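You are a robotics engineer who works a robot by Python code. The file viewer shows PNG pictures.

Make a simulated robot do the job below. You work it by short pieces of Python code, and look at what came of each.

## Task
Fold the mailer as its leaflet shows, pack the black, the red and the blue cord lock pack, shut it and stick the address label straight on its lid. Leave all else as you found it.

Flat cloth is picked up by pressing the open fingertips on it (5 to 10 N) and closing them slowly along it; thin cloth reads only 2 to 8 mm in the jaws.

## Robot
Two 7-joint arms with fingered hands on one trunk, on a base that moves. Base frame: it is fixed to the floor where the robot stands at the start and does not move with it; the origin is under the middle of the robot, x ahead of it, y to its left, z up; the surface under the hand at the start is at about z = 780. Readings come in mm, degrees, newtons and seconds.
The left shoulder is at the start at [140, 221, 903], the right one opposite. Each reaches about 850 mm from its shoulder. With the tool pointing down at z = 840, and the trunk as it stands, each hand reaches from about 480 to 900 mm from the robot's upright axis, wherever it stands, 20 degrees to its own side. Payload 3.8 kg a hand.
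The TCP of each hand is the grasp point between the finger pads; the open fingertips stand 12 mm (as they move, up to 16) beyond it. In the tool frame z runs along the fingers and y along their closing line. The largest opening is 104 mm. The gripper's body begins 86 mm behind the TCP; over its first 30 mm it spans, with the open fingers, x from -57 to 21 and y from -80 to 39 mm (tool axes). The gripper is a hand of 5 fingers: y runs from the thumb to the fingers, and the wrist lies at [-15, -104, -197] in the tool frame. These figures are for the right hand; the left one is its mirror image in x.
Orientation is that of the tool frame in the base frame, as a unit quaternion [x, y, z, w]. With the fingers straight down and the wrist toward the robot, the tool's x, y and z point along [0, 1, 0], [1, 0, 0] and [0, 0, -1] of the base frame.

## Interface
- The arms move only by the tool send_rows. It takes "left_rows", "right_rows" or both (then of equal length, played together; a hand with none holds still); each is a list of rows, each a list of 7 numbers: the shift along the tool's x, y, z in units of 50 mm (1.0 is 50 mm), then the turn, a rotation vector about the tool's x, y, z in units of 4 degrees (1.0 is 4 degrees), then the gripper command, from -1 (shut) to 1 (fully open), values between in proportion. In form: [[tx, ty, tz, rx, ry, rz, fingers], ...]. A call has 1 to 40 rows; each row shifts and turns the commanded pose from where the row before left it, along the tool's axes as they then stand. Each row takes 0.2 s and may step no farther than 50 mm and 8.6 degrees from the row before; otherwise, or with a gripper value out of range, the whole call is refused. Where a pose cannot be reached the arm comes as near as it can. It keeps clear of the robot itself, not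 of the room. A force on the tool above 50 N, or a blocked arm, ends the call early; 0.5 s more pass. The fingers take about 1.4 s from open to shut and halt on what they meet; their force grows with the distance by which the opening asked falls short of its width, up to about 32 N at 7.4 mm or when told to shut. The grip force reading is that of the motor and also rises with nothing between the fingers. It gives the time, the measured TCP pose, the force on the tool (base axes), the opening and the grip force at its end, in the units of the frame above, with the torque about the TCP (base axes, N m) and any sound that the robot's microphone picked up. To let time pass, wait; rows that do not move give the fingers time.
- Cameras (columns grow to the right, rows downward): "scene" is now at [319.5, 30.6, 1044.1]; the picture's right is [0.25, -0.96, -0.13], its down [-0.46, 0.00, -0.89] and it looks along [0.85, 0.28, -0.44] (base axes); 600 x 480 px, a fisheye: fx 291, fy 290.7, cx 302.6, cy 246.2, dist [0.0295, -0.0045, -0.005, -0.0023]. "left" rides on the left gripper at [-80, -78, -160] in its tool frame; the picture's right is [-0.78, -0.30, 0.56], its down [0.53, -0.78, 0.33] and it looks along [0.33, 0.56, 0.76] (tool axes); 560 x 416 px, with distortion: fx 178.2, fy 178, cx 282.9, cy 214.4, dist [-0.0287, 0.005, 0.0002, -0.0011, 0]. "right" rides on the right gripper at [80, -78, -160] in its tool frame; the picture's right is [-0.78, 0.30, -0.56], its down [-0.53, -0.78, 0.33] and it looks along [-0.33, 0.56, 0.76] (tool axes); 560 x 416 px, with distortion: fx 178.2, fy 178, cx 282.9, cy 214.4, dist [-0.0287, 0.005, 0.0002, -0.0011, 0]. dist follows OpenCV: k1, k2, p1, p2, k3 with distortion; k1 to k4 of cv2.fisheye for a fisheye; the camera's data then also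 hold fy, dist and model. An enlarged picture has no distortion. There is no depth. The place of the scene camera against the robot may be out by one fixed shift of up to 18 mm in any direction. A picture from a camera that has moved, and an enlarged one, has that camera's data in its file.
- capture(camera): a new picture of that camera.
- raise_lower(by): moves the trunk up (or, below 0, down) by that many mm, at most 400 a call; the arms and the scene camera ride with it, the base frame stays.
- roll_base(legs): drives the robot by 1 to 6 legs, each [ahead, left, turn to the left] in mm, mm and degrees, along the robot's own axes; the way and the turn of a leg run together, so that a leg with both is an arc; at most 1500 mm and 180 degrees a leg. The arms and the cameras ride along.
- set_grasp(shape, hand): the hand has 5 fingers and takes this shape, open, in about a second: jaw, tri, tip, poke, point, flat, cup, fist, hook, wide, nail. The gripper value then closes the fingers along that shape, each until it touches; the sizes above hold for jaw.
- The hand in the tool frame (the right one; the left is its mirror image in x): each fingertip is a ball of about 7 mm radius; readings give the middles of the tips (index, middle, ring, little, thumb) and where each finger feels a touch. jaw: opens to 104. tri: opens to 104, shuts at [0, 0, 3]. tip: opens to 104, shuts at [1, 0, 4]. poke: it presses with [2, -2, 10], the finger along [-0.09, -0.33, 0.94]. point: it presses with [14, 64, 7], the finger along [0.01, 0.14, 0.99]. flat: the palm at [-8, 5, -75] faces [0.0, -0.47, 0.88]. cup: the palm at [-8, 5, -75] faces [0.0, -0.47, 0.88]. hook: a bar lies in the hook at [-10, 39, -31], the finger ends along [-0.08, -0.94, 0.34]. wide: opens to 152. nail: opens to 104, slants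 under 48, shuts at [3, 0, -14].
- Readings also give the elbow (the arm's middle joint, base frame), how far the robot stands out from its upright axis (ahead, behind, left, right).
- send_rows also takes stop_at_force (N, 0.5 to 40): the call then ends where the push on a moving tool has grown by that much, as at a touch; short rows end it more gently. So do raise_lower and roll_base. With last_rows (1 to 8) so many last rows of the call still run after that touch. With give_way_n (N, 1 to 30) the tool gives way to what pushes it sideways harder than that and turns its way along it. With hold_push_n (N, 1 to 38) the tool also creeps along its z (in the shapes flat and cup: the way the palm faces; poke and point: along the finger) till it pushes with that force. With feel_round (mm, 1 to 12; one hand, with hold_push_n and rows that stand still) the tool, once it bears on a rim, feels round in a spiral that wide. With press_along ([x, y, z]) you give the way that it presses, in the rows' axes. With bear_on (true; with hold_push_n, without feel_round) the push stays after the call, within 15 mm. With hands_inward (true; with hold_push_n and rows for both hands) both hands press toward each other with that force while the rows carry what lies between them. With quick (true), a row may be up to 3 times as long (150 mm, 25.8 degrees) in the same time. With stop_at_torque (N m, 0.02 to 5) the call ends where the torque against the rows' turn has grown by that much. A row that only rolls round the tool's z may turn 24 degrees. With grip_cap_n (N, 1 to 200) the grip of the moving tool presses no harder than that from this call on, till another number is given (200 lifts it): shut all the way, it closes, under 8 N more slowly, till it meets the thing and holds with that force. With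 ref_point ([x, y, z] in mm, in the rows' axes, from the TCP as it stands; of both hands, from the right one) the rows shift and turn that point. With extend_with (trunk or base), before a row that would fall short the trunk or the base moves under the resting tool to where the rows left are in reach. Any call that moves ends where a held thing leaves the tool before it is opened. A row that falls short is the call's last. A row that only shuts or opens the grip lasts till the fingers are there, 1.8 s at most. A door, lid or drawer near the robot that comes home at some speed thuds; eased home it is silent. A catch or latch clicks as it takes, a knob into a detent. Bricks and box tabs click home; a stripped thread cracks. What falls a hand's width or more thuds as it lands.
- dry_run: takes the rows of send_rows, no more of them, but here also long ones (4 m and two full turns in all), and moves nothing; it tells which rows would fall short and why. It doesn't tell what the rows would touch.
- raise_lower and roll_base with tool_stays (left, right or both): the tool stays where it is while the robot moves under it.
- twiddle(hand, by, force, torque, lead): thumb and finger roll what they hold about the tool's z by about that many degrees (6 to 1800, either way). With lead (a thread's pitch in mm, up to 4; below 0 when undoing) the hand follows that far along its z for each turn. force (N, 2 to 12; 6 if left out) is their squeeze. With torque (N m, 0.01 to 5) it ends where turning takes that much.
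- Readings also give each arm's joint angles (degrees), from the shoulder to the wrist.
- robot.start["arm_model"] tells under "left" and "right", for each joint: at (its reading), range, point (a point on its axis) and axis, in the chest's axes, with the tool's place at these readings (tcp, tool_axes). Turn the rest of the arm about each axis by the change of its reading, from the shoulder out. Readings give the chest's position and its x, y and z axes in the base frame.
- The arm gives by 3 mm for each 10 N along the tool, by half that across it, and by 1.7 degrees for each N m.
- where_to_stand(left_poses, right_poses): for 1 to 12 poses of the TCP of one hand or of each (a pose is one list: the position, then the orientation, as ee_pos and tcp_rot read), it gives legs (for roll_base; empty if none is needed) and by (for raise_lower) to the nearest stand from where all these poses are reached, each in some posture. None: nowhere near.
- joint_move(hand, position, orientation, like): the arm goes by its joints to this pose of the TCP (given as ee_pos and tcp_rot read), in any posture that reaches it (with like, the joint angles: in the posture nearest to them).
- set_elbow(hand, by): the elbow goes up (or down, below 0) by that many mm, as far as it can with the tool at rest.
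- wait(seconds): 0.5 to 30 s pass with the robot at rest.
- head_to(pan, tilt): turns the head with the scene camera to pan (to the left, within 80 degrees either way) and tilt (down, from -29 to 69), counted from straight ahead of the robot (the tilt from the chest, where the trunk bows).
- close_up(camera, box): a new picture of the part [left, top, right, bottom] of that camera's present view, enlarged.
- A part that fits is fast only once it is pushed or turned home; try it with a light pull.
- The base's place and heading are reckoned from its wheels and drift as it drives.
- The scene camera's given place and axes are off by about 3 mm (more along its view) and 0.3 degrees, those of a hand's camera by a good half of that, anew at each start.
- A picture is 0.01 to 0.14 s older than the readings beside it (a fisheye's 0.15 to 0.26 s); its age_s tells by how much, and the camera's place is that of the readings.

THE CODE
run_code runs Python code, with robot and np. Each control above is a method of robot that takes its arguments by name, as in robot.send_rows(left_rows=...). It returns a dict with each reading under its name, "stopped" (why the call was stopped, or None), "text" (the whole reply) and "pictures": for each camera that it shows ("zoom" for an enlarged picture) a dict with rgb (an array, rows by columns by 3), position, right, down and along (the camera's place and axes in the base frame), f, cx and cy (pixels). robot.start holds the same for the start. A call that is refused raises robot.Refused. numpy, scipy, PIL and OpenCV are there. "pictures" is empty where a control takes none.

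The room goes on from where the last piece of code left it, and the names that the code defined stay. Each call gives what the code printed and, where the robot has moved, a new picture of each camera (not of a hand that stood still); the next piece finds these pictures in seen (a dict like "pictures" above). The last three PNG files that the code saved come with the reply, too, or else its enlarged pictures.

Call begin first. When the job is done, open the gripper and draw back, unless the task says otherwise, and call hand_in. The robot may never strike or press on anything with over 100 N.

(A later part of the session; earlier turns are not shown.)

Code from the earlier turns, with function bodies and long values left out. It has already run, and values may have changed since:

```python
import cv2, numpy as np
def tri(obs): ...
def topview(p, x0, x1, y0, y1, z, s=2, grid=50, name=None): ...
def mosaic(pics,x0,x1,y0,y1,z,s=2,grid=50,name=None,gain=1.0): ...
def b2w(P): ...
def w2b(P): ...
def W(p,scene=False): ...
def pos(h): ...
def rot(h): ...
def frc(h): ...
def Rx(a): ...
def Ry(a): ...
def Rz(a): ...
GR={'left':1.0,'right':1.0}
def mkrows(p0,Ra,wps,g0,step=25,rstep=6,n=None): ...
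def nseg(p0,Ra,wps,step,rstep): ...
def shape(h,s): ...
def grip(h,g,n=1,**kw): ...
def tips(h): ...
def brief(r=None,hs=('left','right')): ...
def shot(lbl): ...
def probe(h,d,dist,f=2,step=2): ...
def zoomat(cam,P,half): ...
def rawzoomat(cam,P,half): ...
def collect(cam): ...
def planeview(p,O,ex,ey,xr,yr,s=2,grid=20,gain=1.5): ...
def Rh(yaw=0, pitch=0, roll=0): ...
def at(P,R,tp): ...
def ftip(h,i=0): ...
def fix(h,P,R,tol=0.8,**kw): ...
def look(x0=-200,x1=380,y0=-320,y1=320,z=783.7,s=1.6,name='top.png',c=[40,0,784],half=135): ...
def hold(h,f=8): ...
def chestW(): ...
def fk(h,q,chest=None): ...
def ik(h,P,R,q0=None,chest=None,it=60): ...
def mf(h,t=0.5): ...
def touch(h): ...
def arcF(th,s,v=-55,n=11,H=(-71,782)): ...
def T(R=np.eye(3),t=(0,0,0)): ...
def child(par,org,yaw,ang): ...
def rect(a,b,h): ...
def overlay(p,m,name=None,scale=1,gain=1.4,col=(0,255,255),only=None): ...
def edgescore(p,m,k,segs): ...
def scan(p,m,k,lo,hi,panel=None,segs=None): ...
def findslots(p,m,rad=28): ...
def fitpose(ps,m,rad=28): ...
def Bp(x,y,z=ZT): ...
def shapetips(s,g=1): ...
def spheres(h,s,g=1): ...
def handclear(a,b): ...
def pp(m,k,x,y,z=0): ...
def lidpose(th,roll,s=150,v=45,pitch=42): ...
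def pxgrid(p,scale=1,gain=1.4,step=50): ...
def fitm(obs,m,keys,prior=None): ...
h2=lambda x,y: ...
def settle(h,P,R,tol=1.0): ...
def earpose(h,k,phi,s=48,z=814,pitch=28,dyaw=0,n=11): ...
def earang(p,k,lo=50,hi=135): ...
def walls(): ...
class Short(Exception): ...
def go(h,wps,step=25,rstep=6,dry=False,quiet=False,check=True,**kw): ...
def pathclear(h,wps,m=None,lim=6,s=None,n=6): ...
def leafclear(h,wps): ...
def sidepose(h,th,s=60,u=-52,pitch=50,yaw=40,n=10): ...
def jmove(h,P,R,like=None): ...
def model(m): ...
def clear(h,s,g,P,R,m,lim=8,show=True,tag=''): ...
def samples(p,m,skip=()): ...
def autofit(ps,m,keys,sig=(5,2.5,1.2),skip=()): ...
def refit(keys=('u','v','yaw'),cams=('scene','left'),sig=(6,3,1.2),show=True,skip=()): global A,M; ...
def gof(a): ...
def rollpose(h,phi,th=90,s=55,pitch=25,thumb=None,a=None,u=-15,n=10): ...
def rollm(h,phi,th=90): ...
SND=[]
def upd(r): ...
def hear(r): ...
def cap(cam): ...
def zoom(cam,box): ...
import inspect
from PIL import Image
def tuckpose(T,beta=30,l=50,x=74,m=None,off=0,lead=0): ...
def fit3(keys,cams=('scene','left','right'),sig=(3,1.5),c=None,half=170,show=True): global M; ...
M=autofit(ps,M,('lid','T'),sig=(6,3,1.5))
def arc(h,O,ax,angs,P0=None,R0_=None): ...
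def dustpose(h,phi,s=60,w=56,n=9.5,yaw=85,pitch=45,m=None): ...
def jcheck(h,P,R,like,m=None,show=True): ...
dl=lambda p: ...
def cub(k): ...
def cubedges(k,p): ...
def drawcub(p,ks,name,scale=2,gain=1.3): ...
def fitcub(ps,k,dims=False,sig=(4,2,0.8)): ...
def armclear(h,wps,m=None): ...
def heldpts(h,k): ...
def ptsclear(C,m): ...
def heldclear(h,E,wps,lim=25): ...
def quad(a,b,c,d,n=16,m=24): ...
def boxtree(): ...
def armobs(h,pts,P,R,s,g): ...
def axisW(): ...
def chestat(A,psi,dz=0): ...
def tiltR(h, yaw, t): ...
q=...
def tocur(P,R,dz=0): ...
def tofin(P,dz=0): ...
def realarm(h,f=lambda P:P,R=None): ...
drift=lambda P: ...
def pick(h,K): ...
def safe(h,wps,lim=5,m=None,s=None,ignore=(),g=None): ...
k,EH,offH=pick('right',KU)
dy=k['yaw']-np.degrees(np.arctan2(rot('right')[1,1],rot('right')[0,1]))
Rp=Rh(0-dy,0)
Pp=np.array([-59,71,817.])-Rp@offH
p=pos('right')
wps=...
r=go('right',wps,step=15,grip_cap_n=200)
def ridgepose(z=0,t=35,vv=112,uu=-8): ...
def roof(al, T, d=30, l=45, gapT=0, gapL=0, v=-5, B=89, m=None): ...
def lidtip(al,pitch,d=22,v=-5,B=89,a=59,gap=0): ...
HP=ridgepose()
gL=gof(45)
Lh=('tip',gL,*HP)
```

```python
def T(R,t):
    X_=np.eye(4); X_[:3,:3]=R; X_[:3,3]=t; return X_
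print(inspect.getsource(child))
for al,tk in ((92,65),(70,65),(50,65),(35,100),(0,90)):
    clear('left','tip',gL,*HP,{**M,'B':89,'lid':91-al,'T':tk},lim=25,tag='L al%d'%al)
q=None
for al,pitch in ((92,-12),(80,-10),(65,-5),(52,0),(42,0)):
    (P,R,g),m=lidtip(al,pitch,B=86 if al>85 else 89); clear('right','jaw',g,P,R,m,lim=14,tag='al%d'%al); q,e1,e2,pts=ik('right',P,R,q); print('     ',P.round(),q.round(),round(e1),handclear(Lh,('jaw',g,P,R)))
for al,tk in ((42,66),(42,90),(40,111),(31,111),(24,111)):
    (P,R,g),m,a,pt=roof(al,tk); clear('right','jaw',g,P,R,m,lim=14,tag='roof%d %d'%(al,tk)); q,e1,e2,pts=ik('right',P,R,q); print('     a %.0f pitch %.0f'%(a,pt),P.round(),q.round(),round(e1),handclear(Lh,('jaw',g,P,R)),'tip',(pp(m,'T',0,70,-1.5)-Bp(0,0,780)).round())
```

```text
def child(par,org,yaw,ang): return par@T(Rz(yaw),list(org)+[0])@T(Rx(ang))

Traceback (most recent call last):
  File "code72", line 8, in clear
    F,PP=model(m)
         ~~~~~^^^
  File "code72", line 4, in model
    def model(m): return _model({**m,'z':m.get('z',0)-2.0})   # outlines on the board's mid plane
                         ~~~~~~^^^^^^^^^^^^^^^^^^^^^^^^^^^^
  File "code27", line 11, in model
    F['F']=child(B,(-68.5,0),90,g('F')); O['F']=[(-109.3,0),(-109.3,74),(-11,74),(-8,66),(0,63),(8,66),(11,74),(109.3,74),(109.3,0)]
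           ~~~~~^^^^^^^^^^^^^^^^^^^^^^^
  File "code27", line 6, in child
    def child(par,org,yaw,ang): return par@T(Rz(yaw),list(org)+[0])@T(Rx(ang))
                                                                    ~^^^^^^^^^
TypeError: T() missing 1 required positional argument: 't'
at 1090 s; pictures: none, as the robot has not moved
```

```python
def T(R,t=(0,0,0)):
    X_=np.eye(4); X_[:3,:3]=R; X_[:3,3]=t; return X_
for al,tk in ((92,65),(70,65),(50,65),(35,100),(0,90)):
    clear('left','tip',gL,*HP,{**M,'B':89,'lid':91-al,'T':tk},lim=25,tag='L al%d'%al)
q=None
for al,pitch in ((92,-12),(80,-10),(65,-5),(52,0),(42,0)):
    (P,R,g),m=lidtip(al,pitch,B=86 if al>85 else 89); clear('right','jaw',g,P,R,m,lim=14,tag='al%d'%al); q,e1,e2,pts=ik('right',P,R,q); print('     ',P.round(),q.round(),round(e1),handclear(Lh,('jaw',g,P,R)))
for al,tk in ((42,66),(42,90),(40,111),(31,111),(24,111)):
    (P,R,g),m,a,pt=roof(al,tk); clear('right','jaw',g,P,R,m,lim=14,tag='roof%d %d'%(al,tk)); q,e1,e2,pts=ik('right',P,R,q); print('     a %.0f pitch %.0f'%(a,pt),P.round(),q.round(),round(e1),handclear(Lh,('jaw',g,P,R)),'tip',(pp(m,'T',0,70,-1.5)-Bp(0,0,780)).round())
```

```text
L al92 F:thT+ 8 FL:thT- 4 BL:idxT- 5 L:thT- 0 L1:thT- -2 L2:thT+ 2 DL:idxT- 6
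L al70 F:thT+ 8 FL:thT- 4 BL:idxT- 5 L:thT- 0 L1:thT- -2 L2:thT+ 2 lid:idxM+ 18 DL:idxT- 4
L al50 F:thT+ 8 FL:thT- 4 BL:idxT- 5 L:thT- 0 L1:thT- -2 L2:thT+ 2 lid:idxM+ 10 DL:idxT- 3
L al35 F:thT+ 8 FL:thT- 4 BL:idxT- 5 L:thT- 0 L1:thT- -2 L2:thT+ 2 lid:idxT+ 6 T:thM+ 17 DL:idxT- 2
L al0 F:thT+ 8 FL:thT- 4 BL:idxT- 5 L:thT- 0 L1:thT- -2 L2:thT+ 2 lid:idxT- 5 T:thT+ 12 DL:idxT- 5
al92 lid:idxM- -4 T:idxM- -4
      [-27.  65. 983.] [  80.   12.  -49.   92.   42. -113.   54.] 0 (103, 'cam', 'cam')
al80 lid:idxM- -1 T:idxM- 1
      [-55.  66. 981.] [  79.   15.  -50.  101.   42. -114.   59.] 0 (86, 'cam', 'cam')
al65 lid:midT- -1 T:idxM- 5
      [-84.  66. 969.] [  76.   18.  -53.  112.   40. -114.   65.] 0 (66, 'cam', 'cam')
al52 lid:midT- -1 T:idxM+ 8
      [-108.   66.  953.] [  73.   21.  -57.  121.   35. -114.   69.] 0 (57, 'cam', 'cam')
al42 lid:midT- -1 T:idxM+ 10
      [-123.   67.  940.] [  73.   22.  -59.  124.   35. -114.   72.] 0 (57, 'cam', 'cam')
roof42 66 lid:midT- -1 T:thT- -0
     a 36 pitch -3 [-94.  66. 937.] [  73.   22.  -58.  117.   37. -111.   69.] 0 (41, 'cam', 'cam') tip [-94.   1. 138.]
roof42 90 lid:midT- -1 T:thT- -0
     a 33 pitch 12 [-91.  66. 928.] [  72.   26.  -66.  125.   22. -106.   73.] 0 (44, 'cam', 'cam') tip [-78.   1. 114.]
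roof40 111 lid:midT- -1 T:thT- -0
     a 29 pitch 28 [-88.  66. 919.] [  71.   30.  -77.  130.    1. -102.   79.] 0 (69, 'cam', 'cam') tip [-57.   1.  96.]
roof31 111 lid:midT- -1 T:thT- -0
     a 29 pitch 37 [-96.  66. 902.] [  69.   31.  -86.  132.  -14. -101.   84.] 0 (103, 'cam', 'cam') tip [-59.   1.  76.]
roof24 111 F:thT+ 5 lid:midT- -1 T:thT- -0
     a 29 pitch 44 [-101.   66.  888.] [  68.   31.  -93.  130.  -26. -101.   88.] 0 (103, 'thT', 'thT') tip [-58.   1.  60.]
at 1090 s; pictures: none, as the robot has not moved
```

```python
r=upd(robot.raise_lower(by=90)); print(pos('left'),pos('right'))
shape('left','tip')
P,R=ridgepose(z=14)
wps=[(P+[0,70,40],R,gL),(P+[0,15,6],R),(P,R)]
safe('left',wps,lim=2); r=go('left',wps,step=15); settle('left',P,R); realarm('left')
zs=zoomat('scene',Bp(-8,110,857),60); zl=zoomat('left',Bp(-8,110,857),90)
overlay(zs,M,'a.png',2); overlay(zl,M,'b.png',2)
print((tips('left')[[0,4]]-Bp(0,0,0))@Rz(M['yaw']))
im=np.hstack([topview(p_,-140,30,150,220,856.5,5,10) for p_ in (zs,zl)]); Image.fromarray(im).save('c.png')
```

```text
[-59.91 351.24 987.2 ] [ -80.78 -170.55  989.3 ]
clear left {'DL': (5, 'idxT-', np.float64(3.0))} hands (329, 'idxT', 'idxT')
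left pos [-61.87 186.01 881.1 ] F [-0.41  0.03 -0.4 ] w 76.6 gf 0.1 tip
   left joints allow a turn about the tool's z of : [20.0, -150.0]
   err [0.84 1.23 0.4 ] 0.1 deg
   [-63. 185. 881.] elbow [-427.  511. 1041.] {'leaf': 617, 'box': 6, 'disp': 466, 'wall': 470, 'z': 196} [34.8, 53.0, -46.1, 109.1, 53.0, -42.1, 54.6]
[[ 37.1  113.25 878.38]
 [-53.8  112.   877.96]]
at 1097 s; pictures: scene, right, left, a.png, b.png, c.png
```

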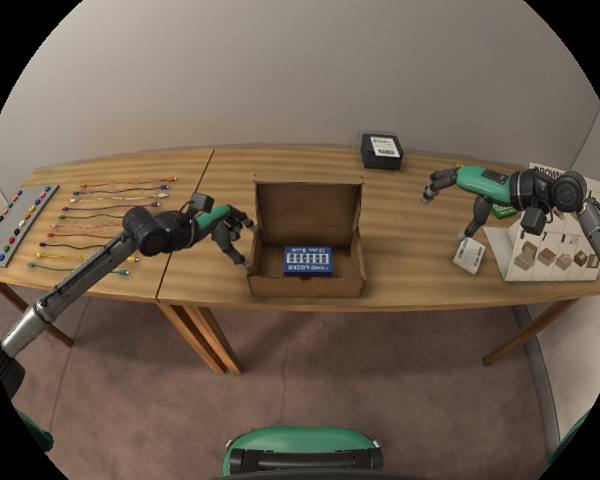

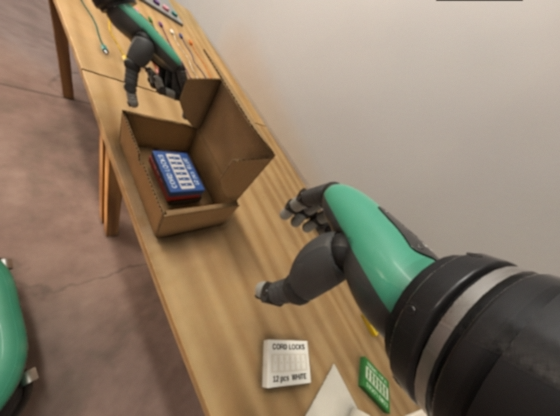

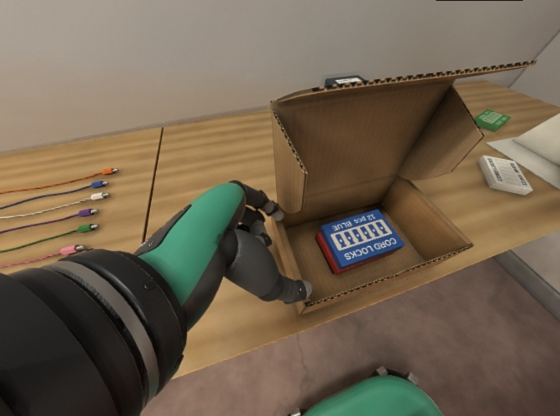

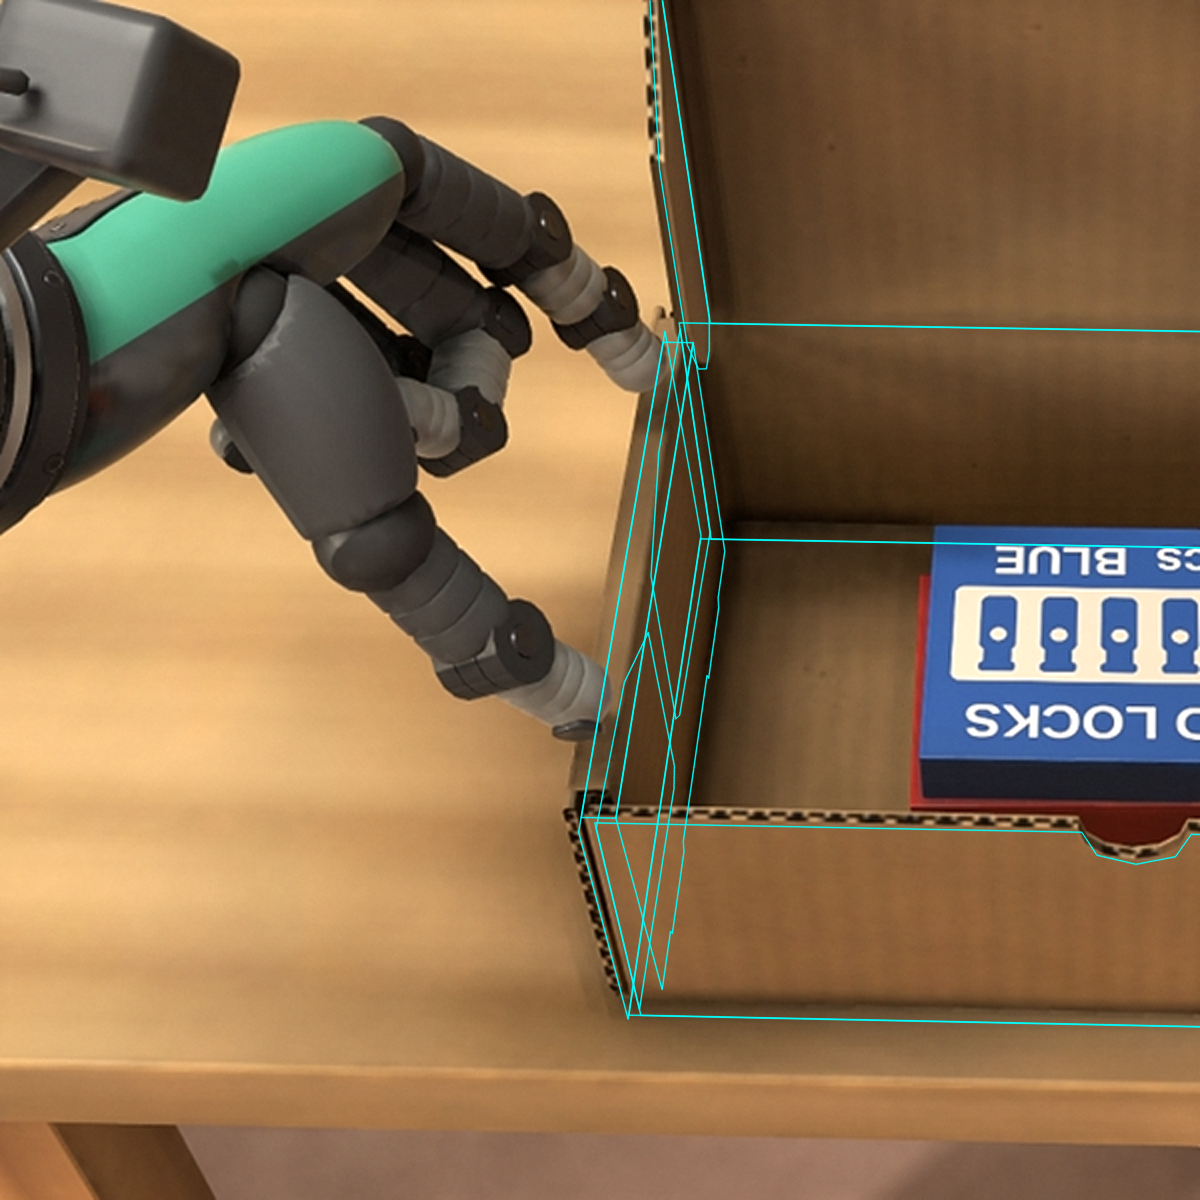

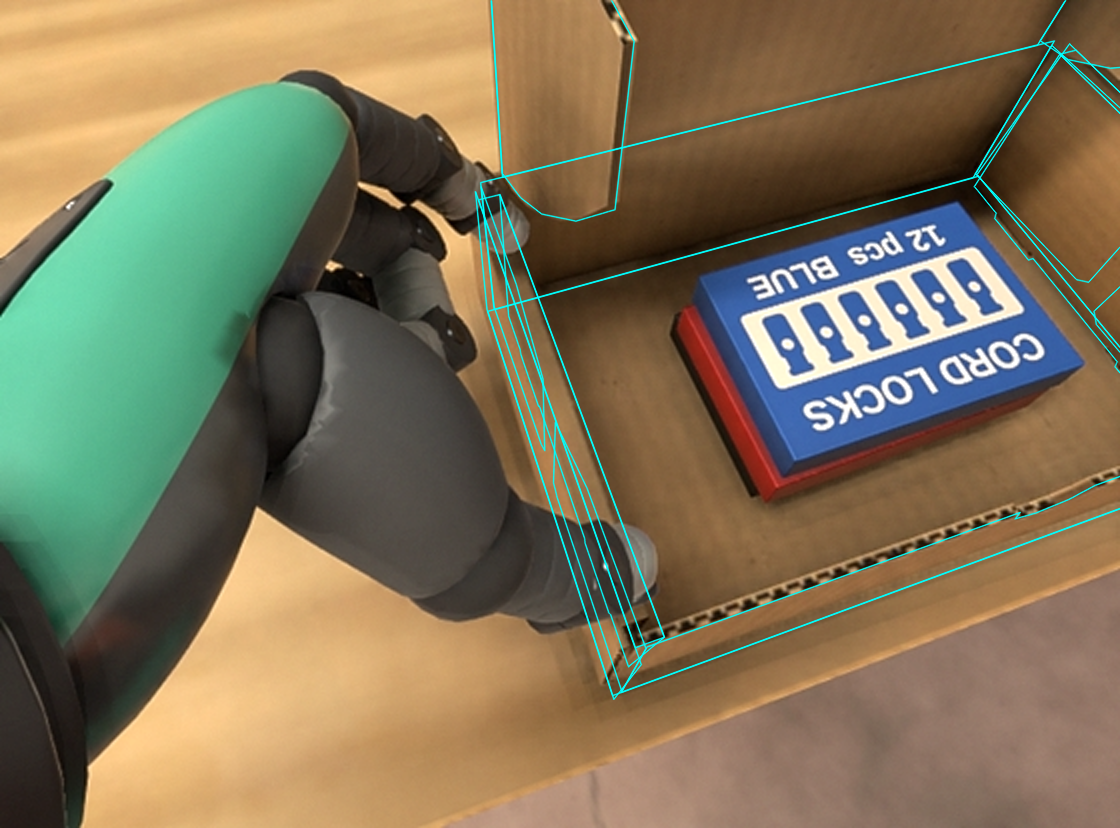

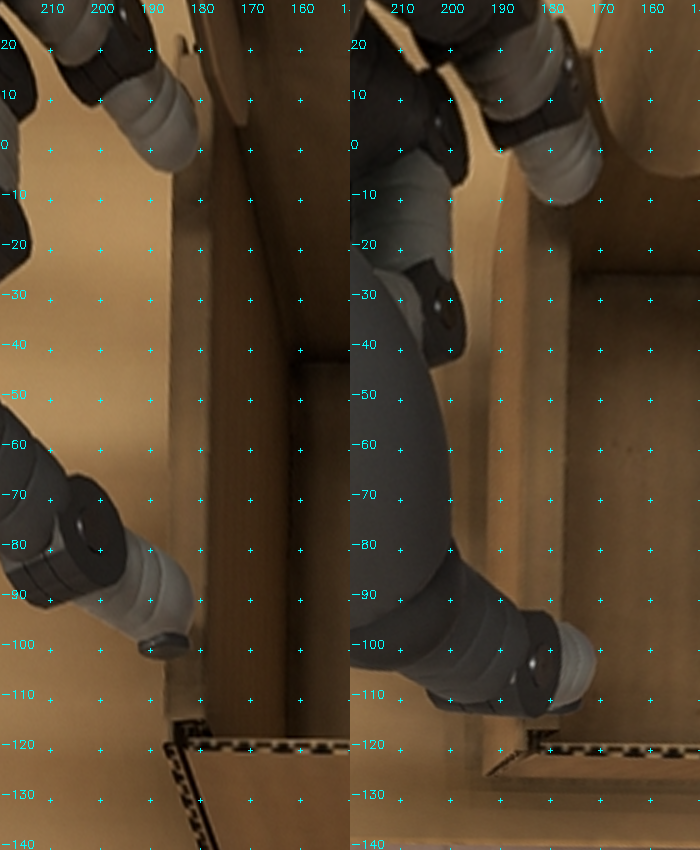

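```python
M.update(u=-51.8,F=90,v=71.2)
pm=fit3(('B','lid','T'),cams=('scene','right','left'),show=False,sig=(2,1))
tp=tips('left')[[0,4]]; print(tp)
tgt=np.array([[-14,182.1,878],[-103,183.0,878]]); dP=(tgt-tp).mean(0); dP[2]=-6
r=go('left',[(pos('left')+dP,None)],step=3); print(tips('left')[[0,4]])
probe('left',[0,0,-1],14,f=2,step=1.5); print(tips('left')[[0,4]],touch('left'))
hold('left',16); print(tips('left')[[0,4]],touch('left'))
zs=zoomat('scene',Bp(-8,110,857),60); zl=zoomat('left',Bp(-8,110,857),90)
overlay(zs,M,'a.png',2); overlay(zl,M,'b.png',2); overlay(pm[1],M,'c.png',2)
```

```text
{'B': 89.0, 'lid': 0.6, 'T': 63.0} score 0.028
[[ -17.62  183.58  878.38]
 [-108.53  183.45  877.96]]
left pos [-59.18 183.64 872.6 ] F [ 1.23 -0.09  0.1 ] w 76.6 gf 0.0 tip
   left joints allow a turn about the tool's z of : [20.0, -150.0]
   err [-0.84 -0.8  -2.7 ] 0.2 deg
[[ -13.9   181.67  869.65]
 [-104.8   181.82  869.3 ]]
>>> heard: click, click
STOPPED stopped in row 5 (left hand): the force on the tool changed by as much as was asked; the commanded pose now lies on the row's line, as far along as the tool got
probe stopped in row 5 (left hand): the force on the tool changed by as much as was asked; the commanded pose now lies on the row's line, as far along as the tool got pos [-59.68 183.7  871.2 ] F [0.6  0.22 0.1 ] tip [-14.4  181.83 868.29]
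[[ -14.4   181.83  868.29]
 [-105.3   181.8   867.85]] None
>>> heard: click, click
left pos [-58.07 185.7  869.1 ] F [ 0.47  3.   14.9 ] w 73.5 gf 0.1 tip
   left_mean force : [-0.66, 2.84, 11.78]
   left_still pressing with : 16
   left_touch : [[4.4, 48.6, 10.4], None, None, None, [3.2, -50.9, 9.7]]
   right_mean force : [0.13, -0.21, -0.04]
   left joints allow a turn about the tool's z of : [20.0, -150.0]
   heard : click, click
[[ -13.61  181.89  866.71]
 [-105.41  182.64  867.32]] [[-9.5, 182.5, 858.2], None, None, None, [-109.0, 183.4, 859.2]]
at 1102 s; pictures: scene, left, a.png, b.png, c.png
```

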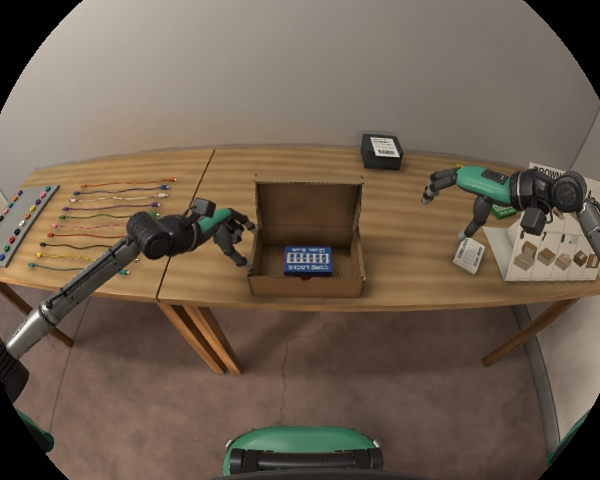

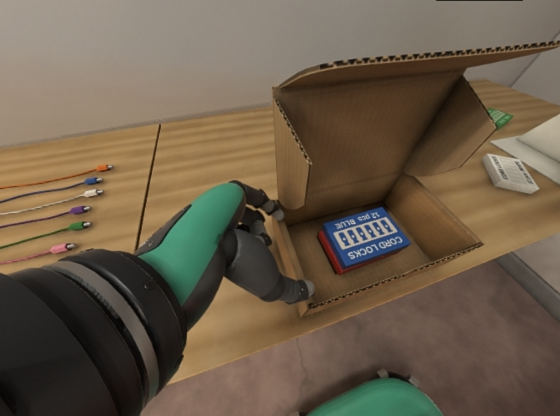

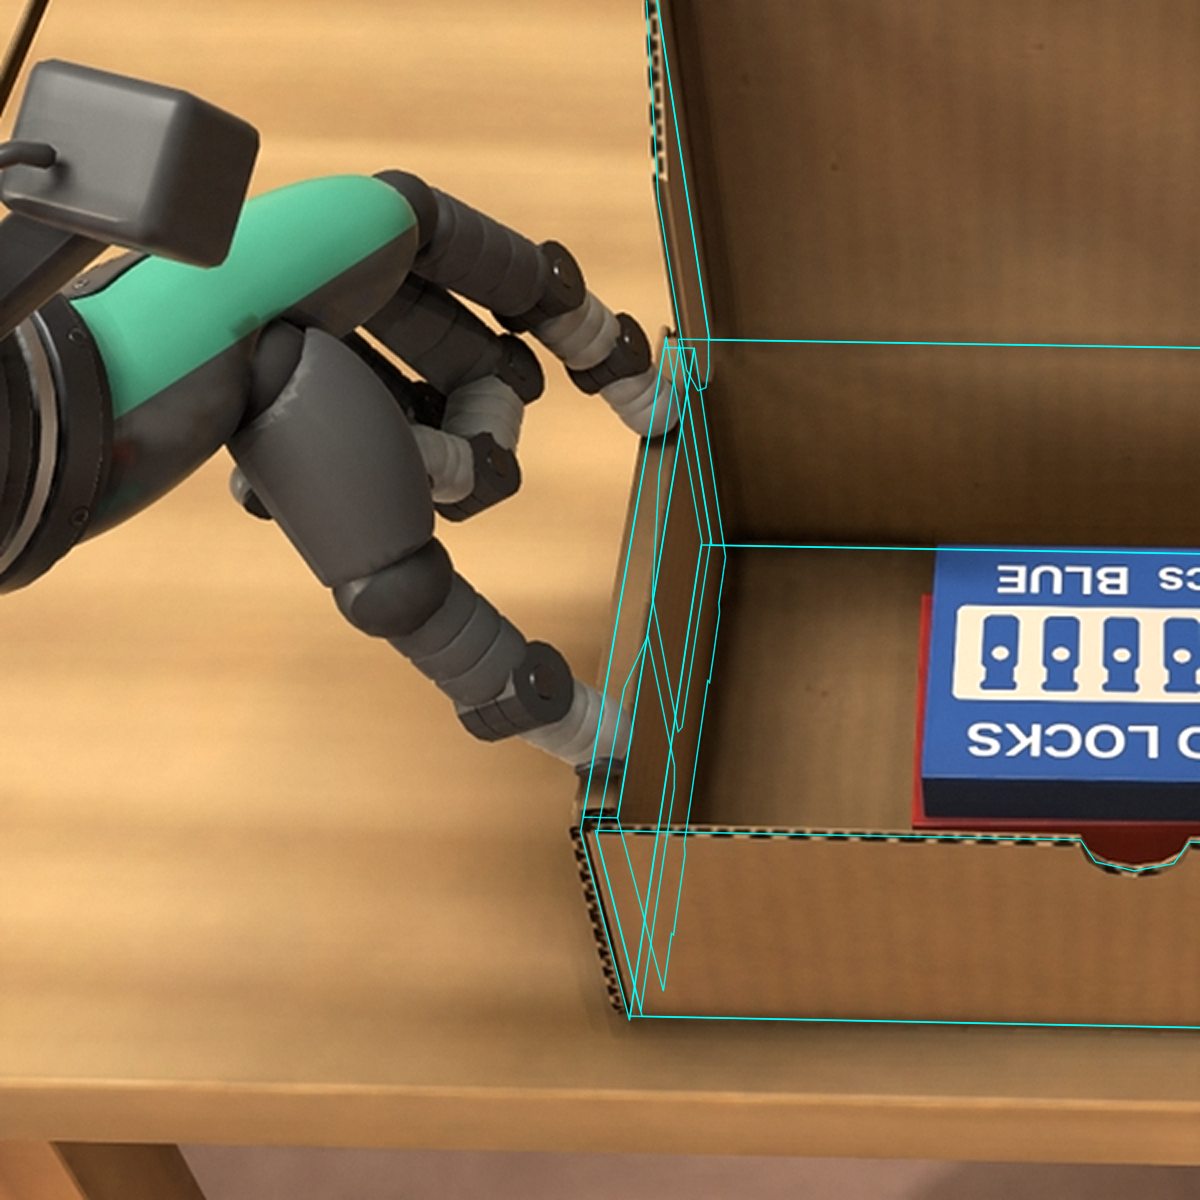

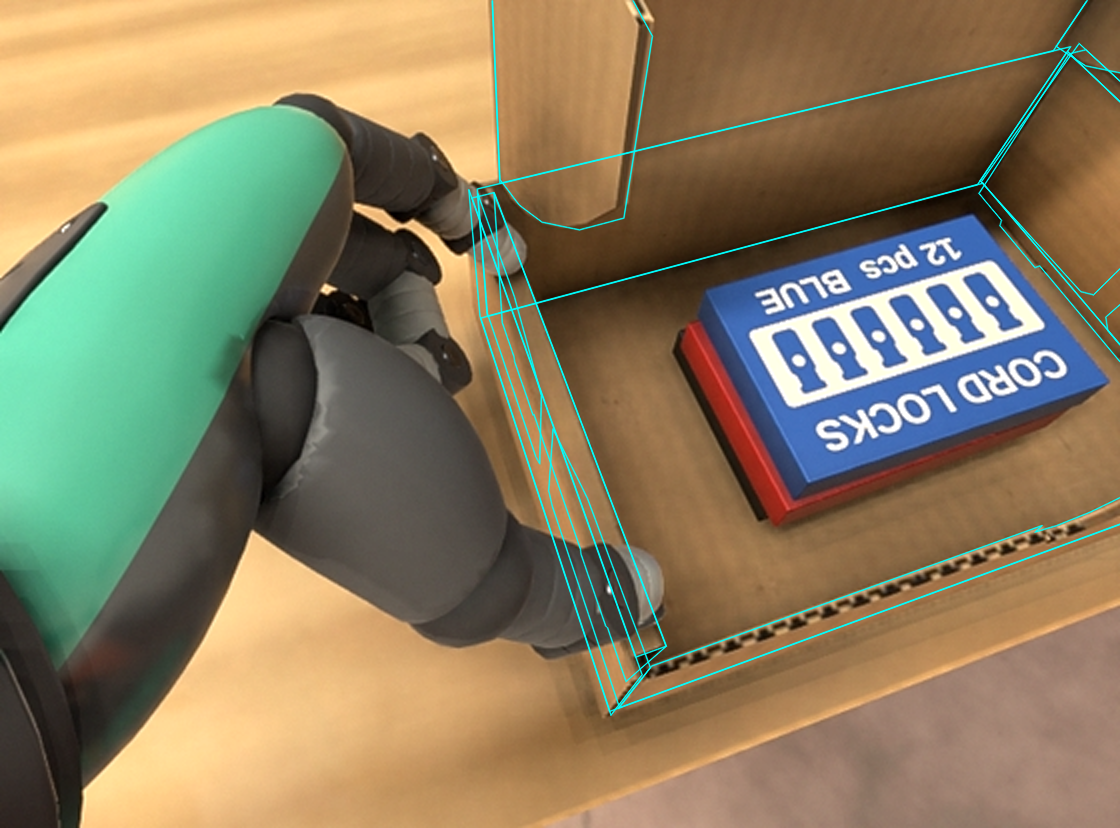

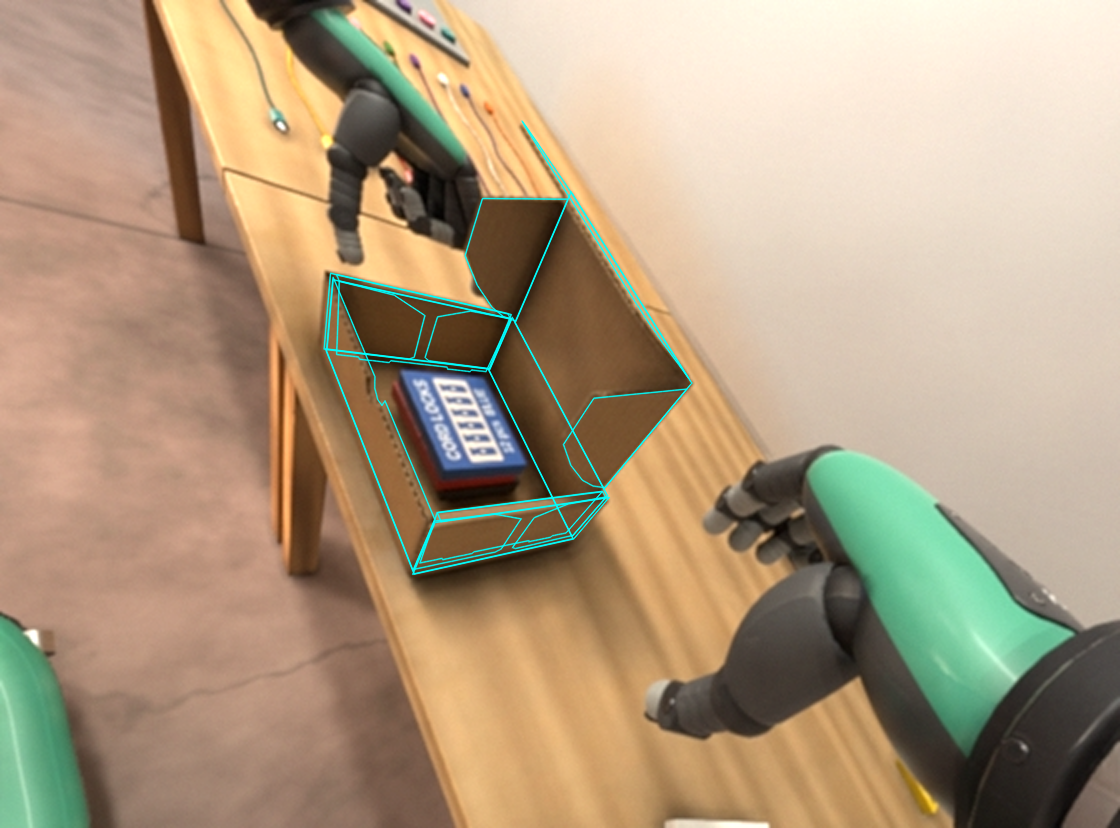

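```python
print(SND)
za=zoomat('scene',Bp(0,104,790),32); zb=zoomat('scene',Bp(0,-104,790),32)
zc=zoomat('left',Bp(0,-104,800),45); zd=zoomat('right',Bp(20,104,810),35)
Image.fromarray(np.hstack([pxgrid(za,1.3,1.6),pxgrid(zb,1.3,1.6)])).save('a.png'); Image.fromarray(pxgrid(zc,2,1.4)).save('b.png'); Image.fromarray(pxgrid(zd,2,1.6)).save('c.png')
```

```text
[(715.9, 'heard: click, click'), (738.2, 'heard: click, click'), (1099.8, 'heard: click, click'), (1101.6, 'heard: click, click')]
at 1102 s; pictures: a.png, b.png, c.png
```

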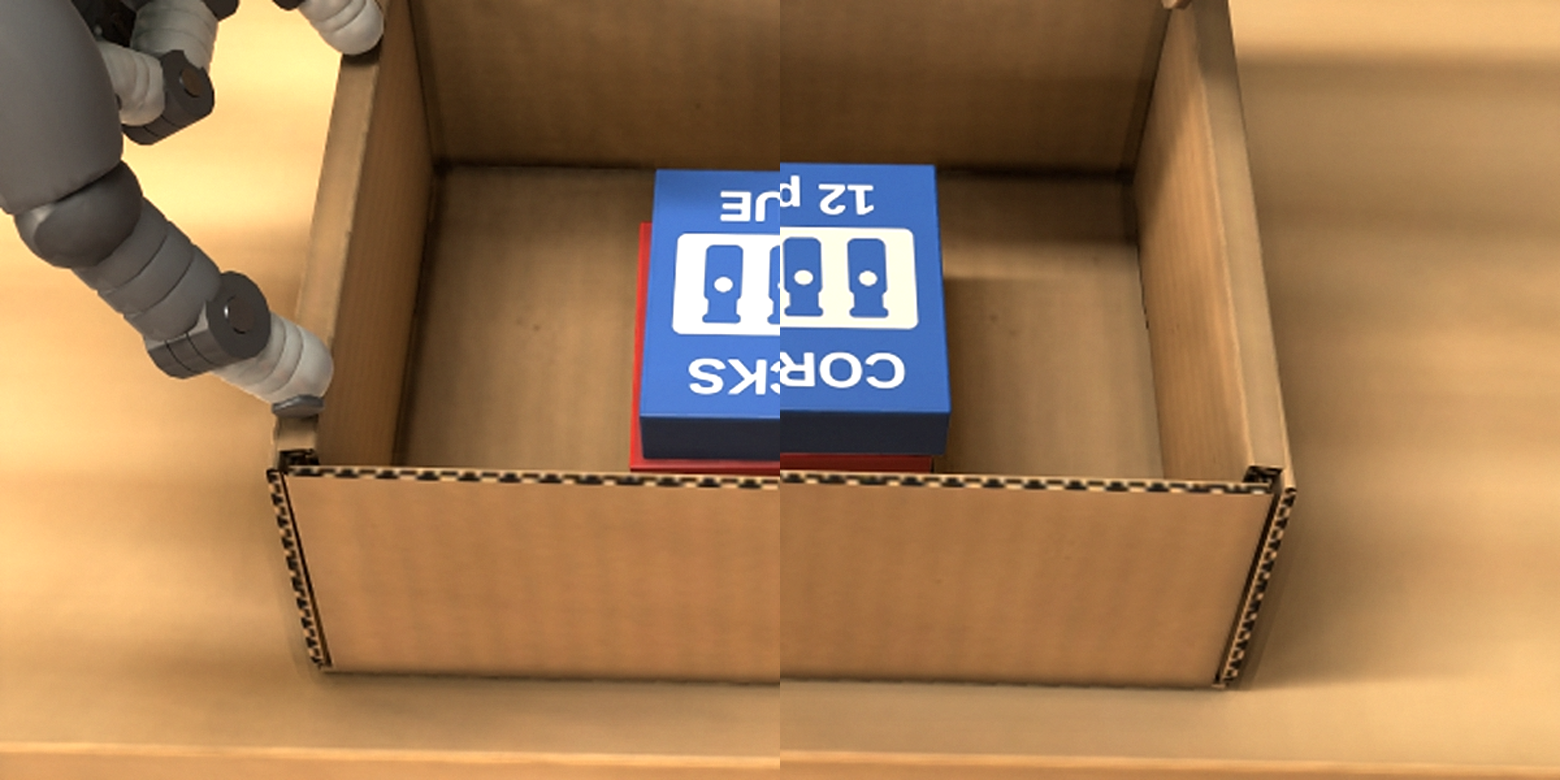

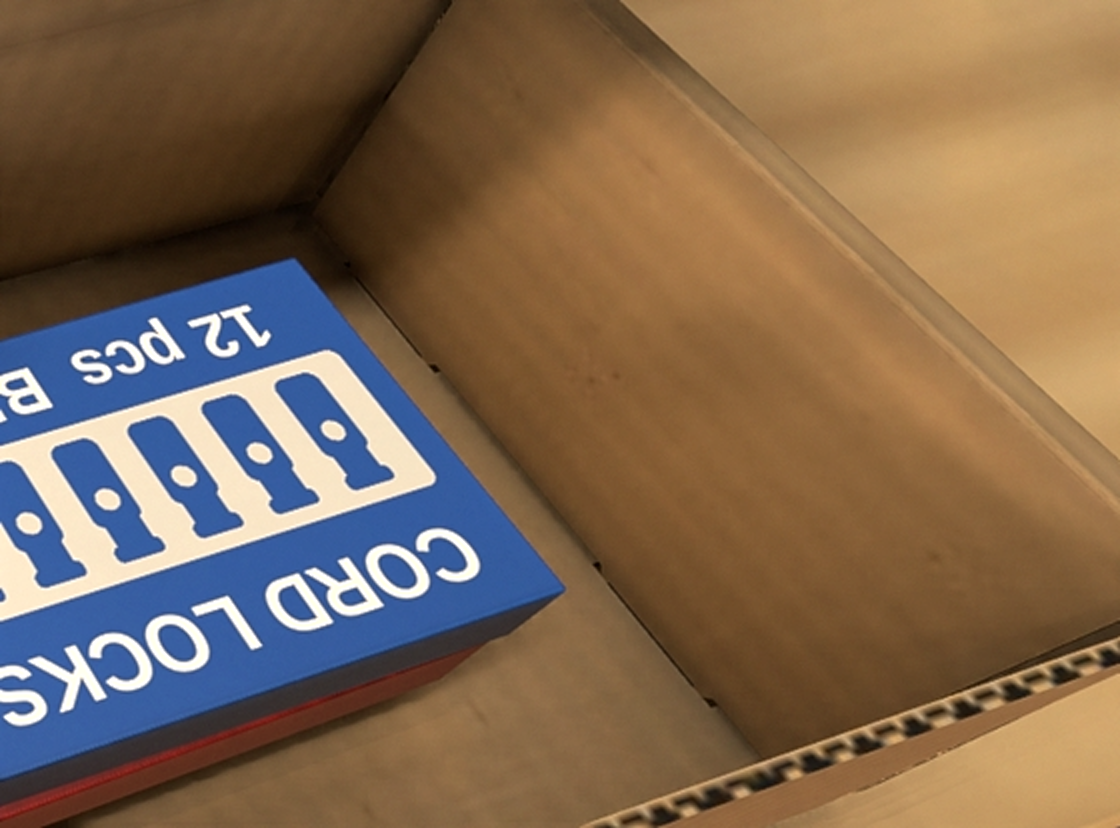

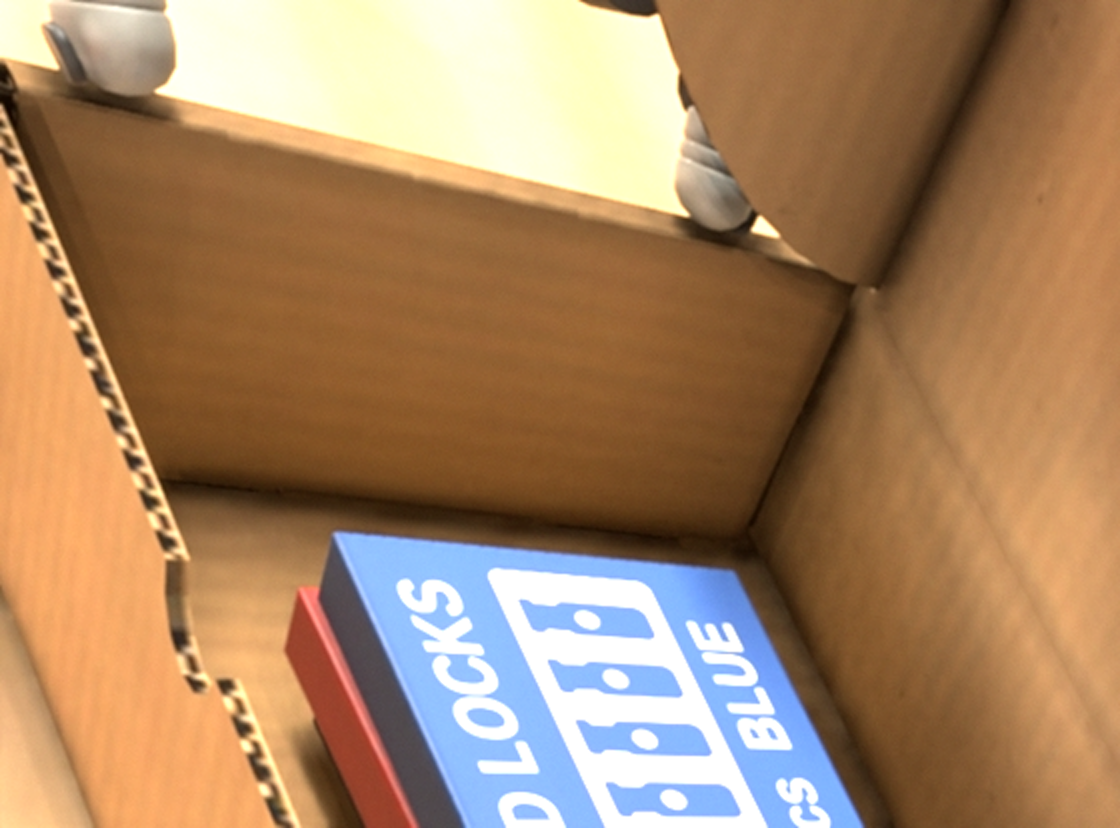

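```python
cpt=Bp(-66,108,850)
r=upd(robot.wait(seconds=20)); print(frc('left'),tips('left')[[0,4]])
z1=zoomat('scene',cpt,14); y1=zoomat('right',Bp(-20,108,850),22)
r=go('left',[(pos('left')+[0,0,9],None)],step=2,quiet=True)
if r['stopped']: r=go('left',[(pos('left')+[0,0,5],None)],step=2,quiet=True)
r=upd(robot.wait(seconds=3)); print('lifted',frc('left'),tips('left')[[0,4]])
z2=zoomat('scene',cpt,14); y2=zoomat('right',Bp(-20,108,850),22)
Image.fromarray(np.hstack([pxgrid(z1,1.3,1.3),pxgrid(z2,1.3,1.3)])).save('a.png'); Image.fromarray(np.hstack([pxgrid(y1,1.4,1.3),pxgrid(y2,1.4,1.3)])).save('b.png')
```

```text
[ 2.21  6.33 14.9 ] [[-16.1  182.24 864.68]
 [-96.33 180.16 868.13]]
lifted [0.54 0.66 3.2 ] [[ -18.96  181.26  866.39]
 [-104.46  182.26  867.93]]
at 1126 s; pictures: scene, a.png, b.png
```

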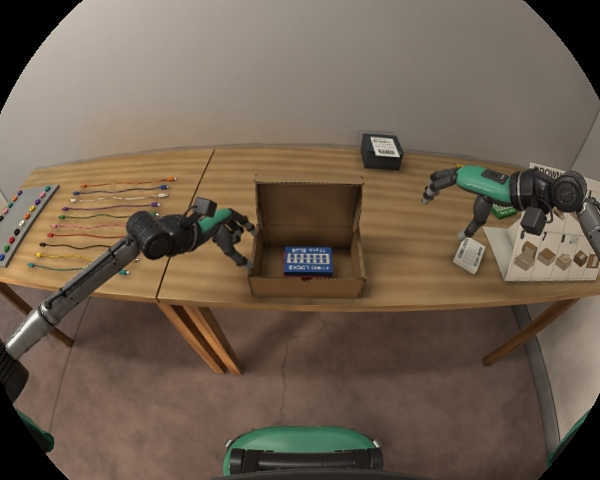

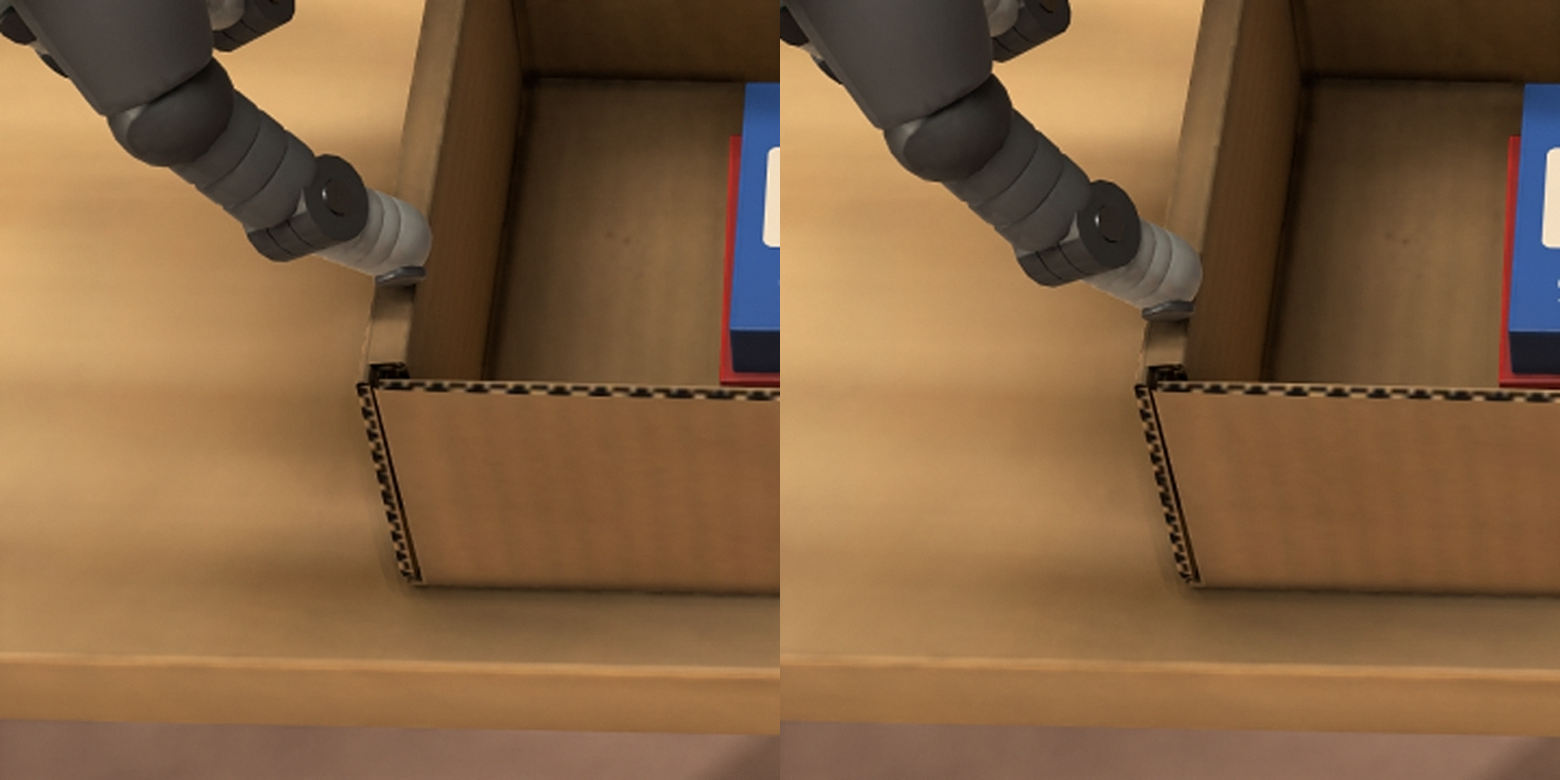

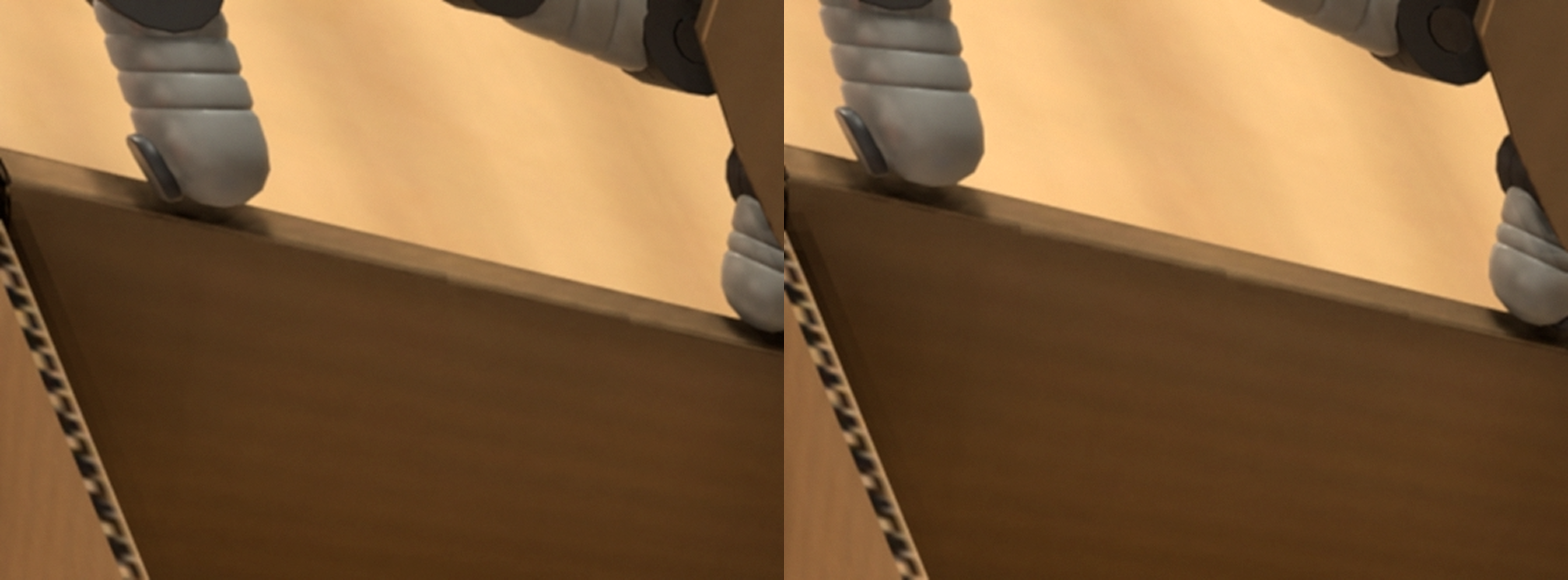

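```python
r=go('left',[(pos('left')+[0,0,7],None)],step=2,quiet=True)
if r['stopped']: r=go('left',[(pos('left')+[0,0,5],None)],step=2,quiet=True)
r=upd(robot.wait(seconds=4)); print('lifted',frc('left'),tips('left')[[0,4]])
z3=zoomat('scene',cpt,14); y3=zoomat('right',Bp(-20,108,850),22)
Image.fromarray(np.hstack([pxgrid(z1,1.3,1.3),pxgrid(z3,1.3,1.3)])).save('a.png'); Image.fromarray(np.hstack([pxgrid(y1,1.4,1.3),pxgrid(y3,1.4,1.3)])).save('b.png')
tp=tips('left')[[0,4]]; dP=np.array([-59.5,181.3,0])-tp.mean(0); dP[2]=0
go('left',[(pos('left')+dP,None)],quiet=True)
print('light'); probe('left',[0,0,-1],12,f=2,step=1); print(tips('left')[[0,4]])
for i in range(3):
    r=go('left',[(pos('left')+[0,0,-2.5],None)],step=1,quiet=True); print(frc('left'),tips('left')[[0,4]].round(1).tolist())
print(SND)
```

```text
lifted [-0.25 -0.44 -0.2 ] [[ -15.1   182.    872.34]
 [-106.07  183.91  873.53]]
light
STOPPED stopped in row 8 (left hand): the force on the tool changed by as much as was asked; the commanded pose now lies on the row's line, as far along as the tool got
probe stopped in row 8 (left hand): the force on the tool changed by as much as was asked; the commanded pose now lies on the row's line, as far along as the tool got pos [-58.86 183.01 870.5 ] F [0.54 0.98 1.7 ] tip [-16.   180.17 867.17]
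[[ -16.    180.17  867.17]
 [-105.28  182.46  868.07]]
[1.14 2.78 4.  ] [[-14.1, 180.3, 866.6], [-103.4, 181.1, 867.1]]
[0.76 1.96 8.2 ] [[-13.7, 180.4, 866.4], [-104.2, 180.6, 868.6]]
[ 0.98  2.31 12.1 ] [[-13.6, 180.7, 865.9], [-104.7, 181.6, 867.7]]
[(715.9, 'heard: click, click'), (738.2, 'heard: click, click'), (1099.8, 'heard: click, click'), (1101.6, 'heard: click, click')]
at 1137 s; pictures: scene, a.png, b.png
```

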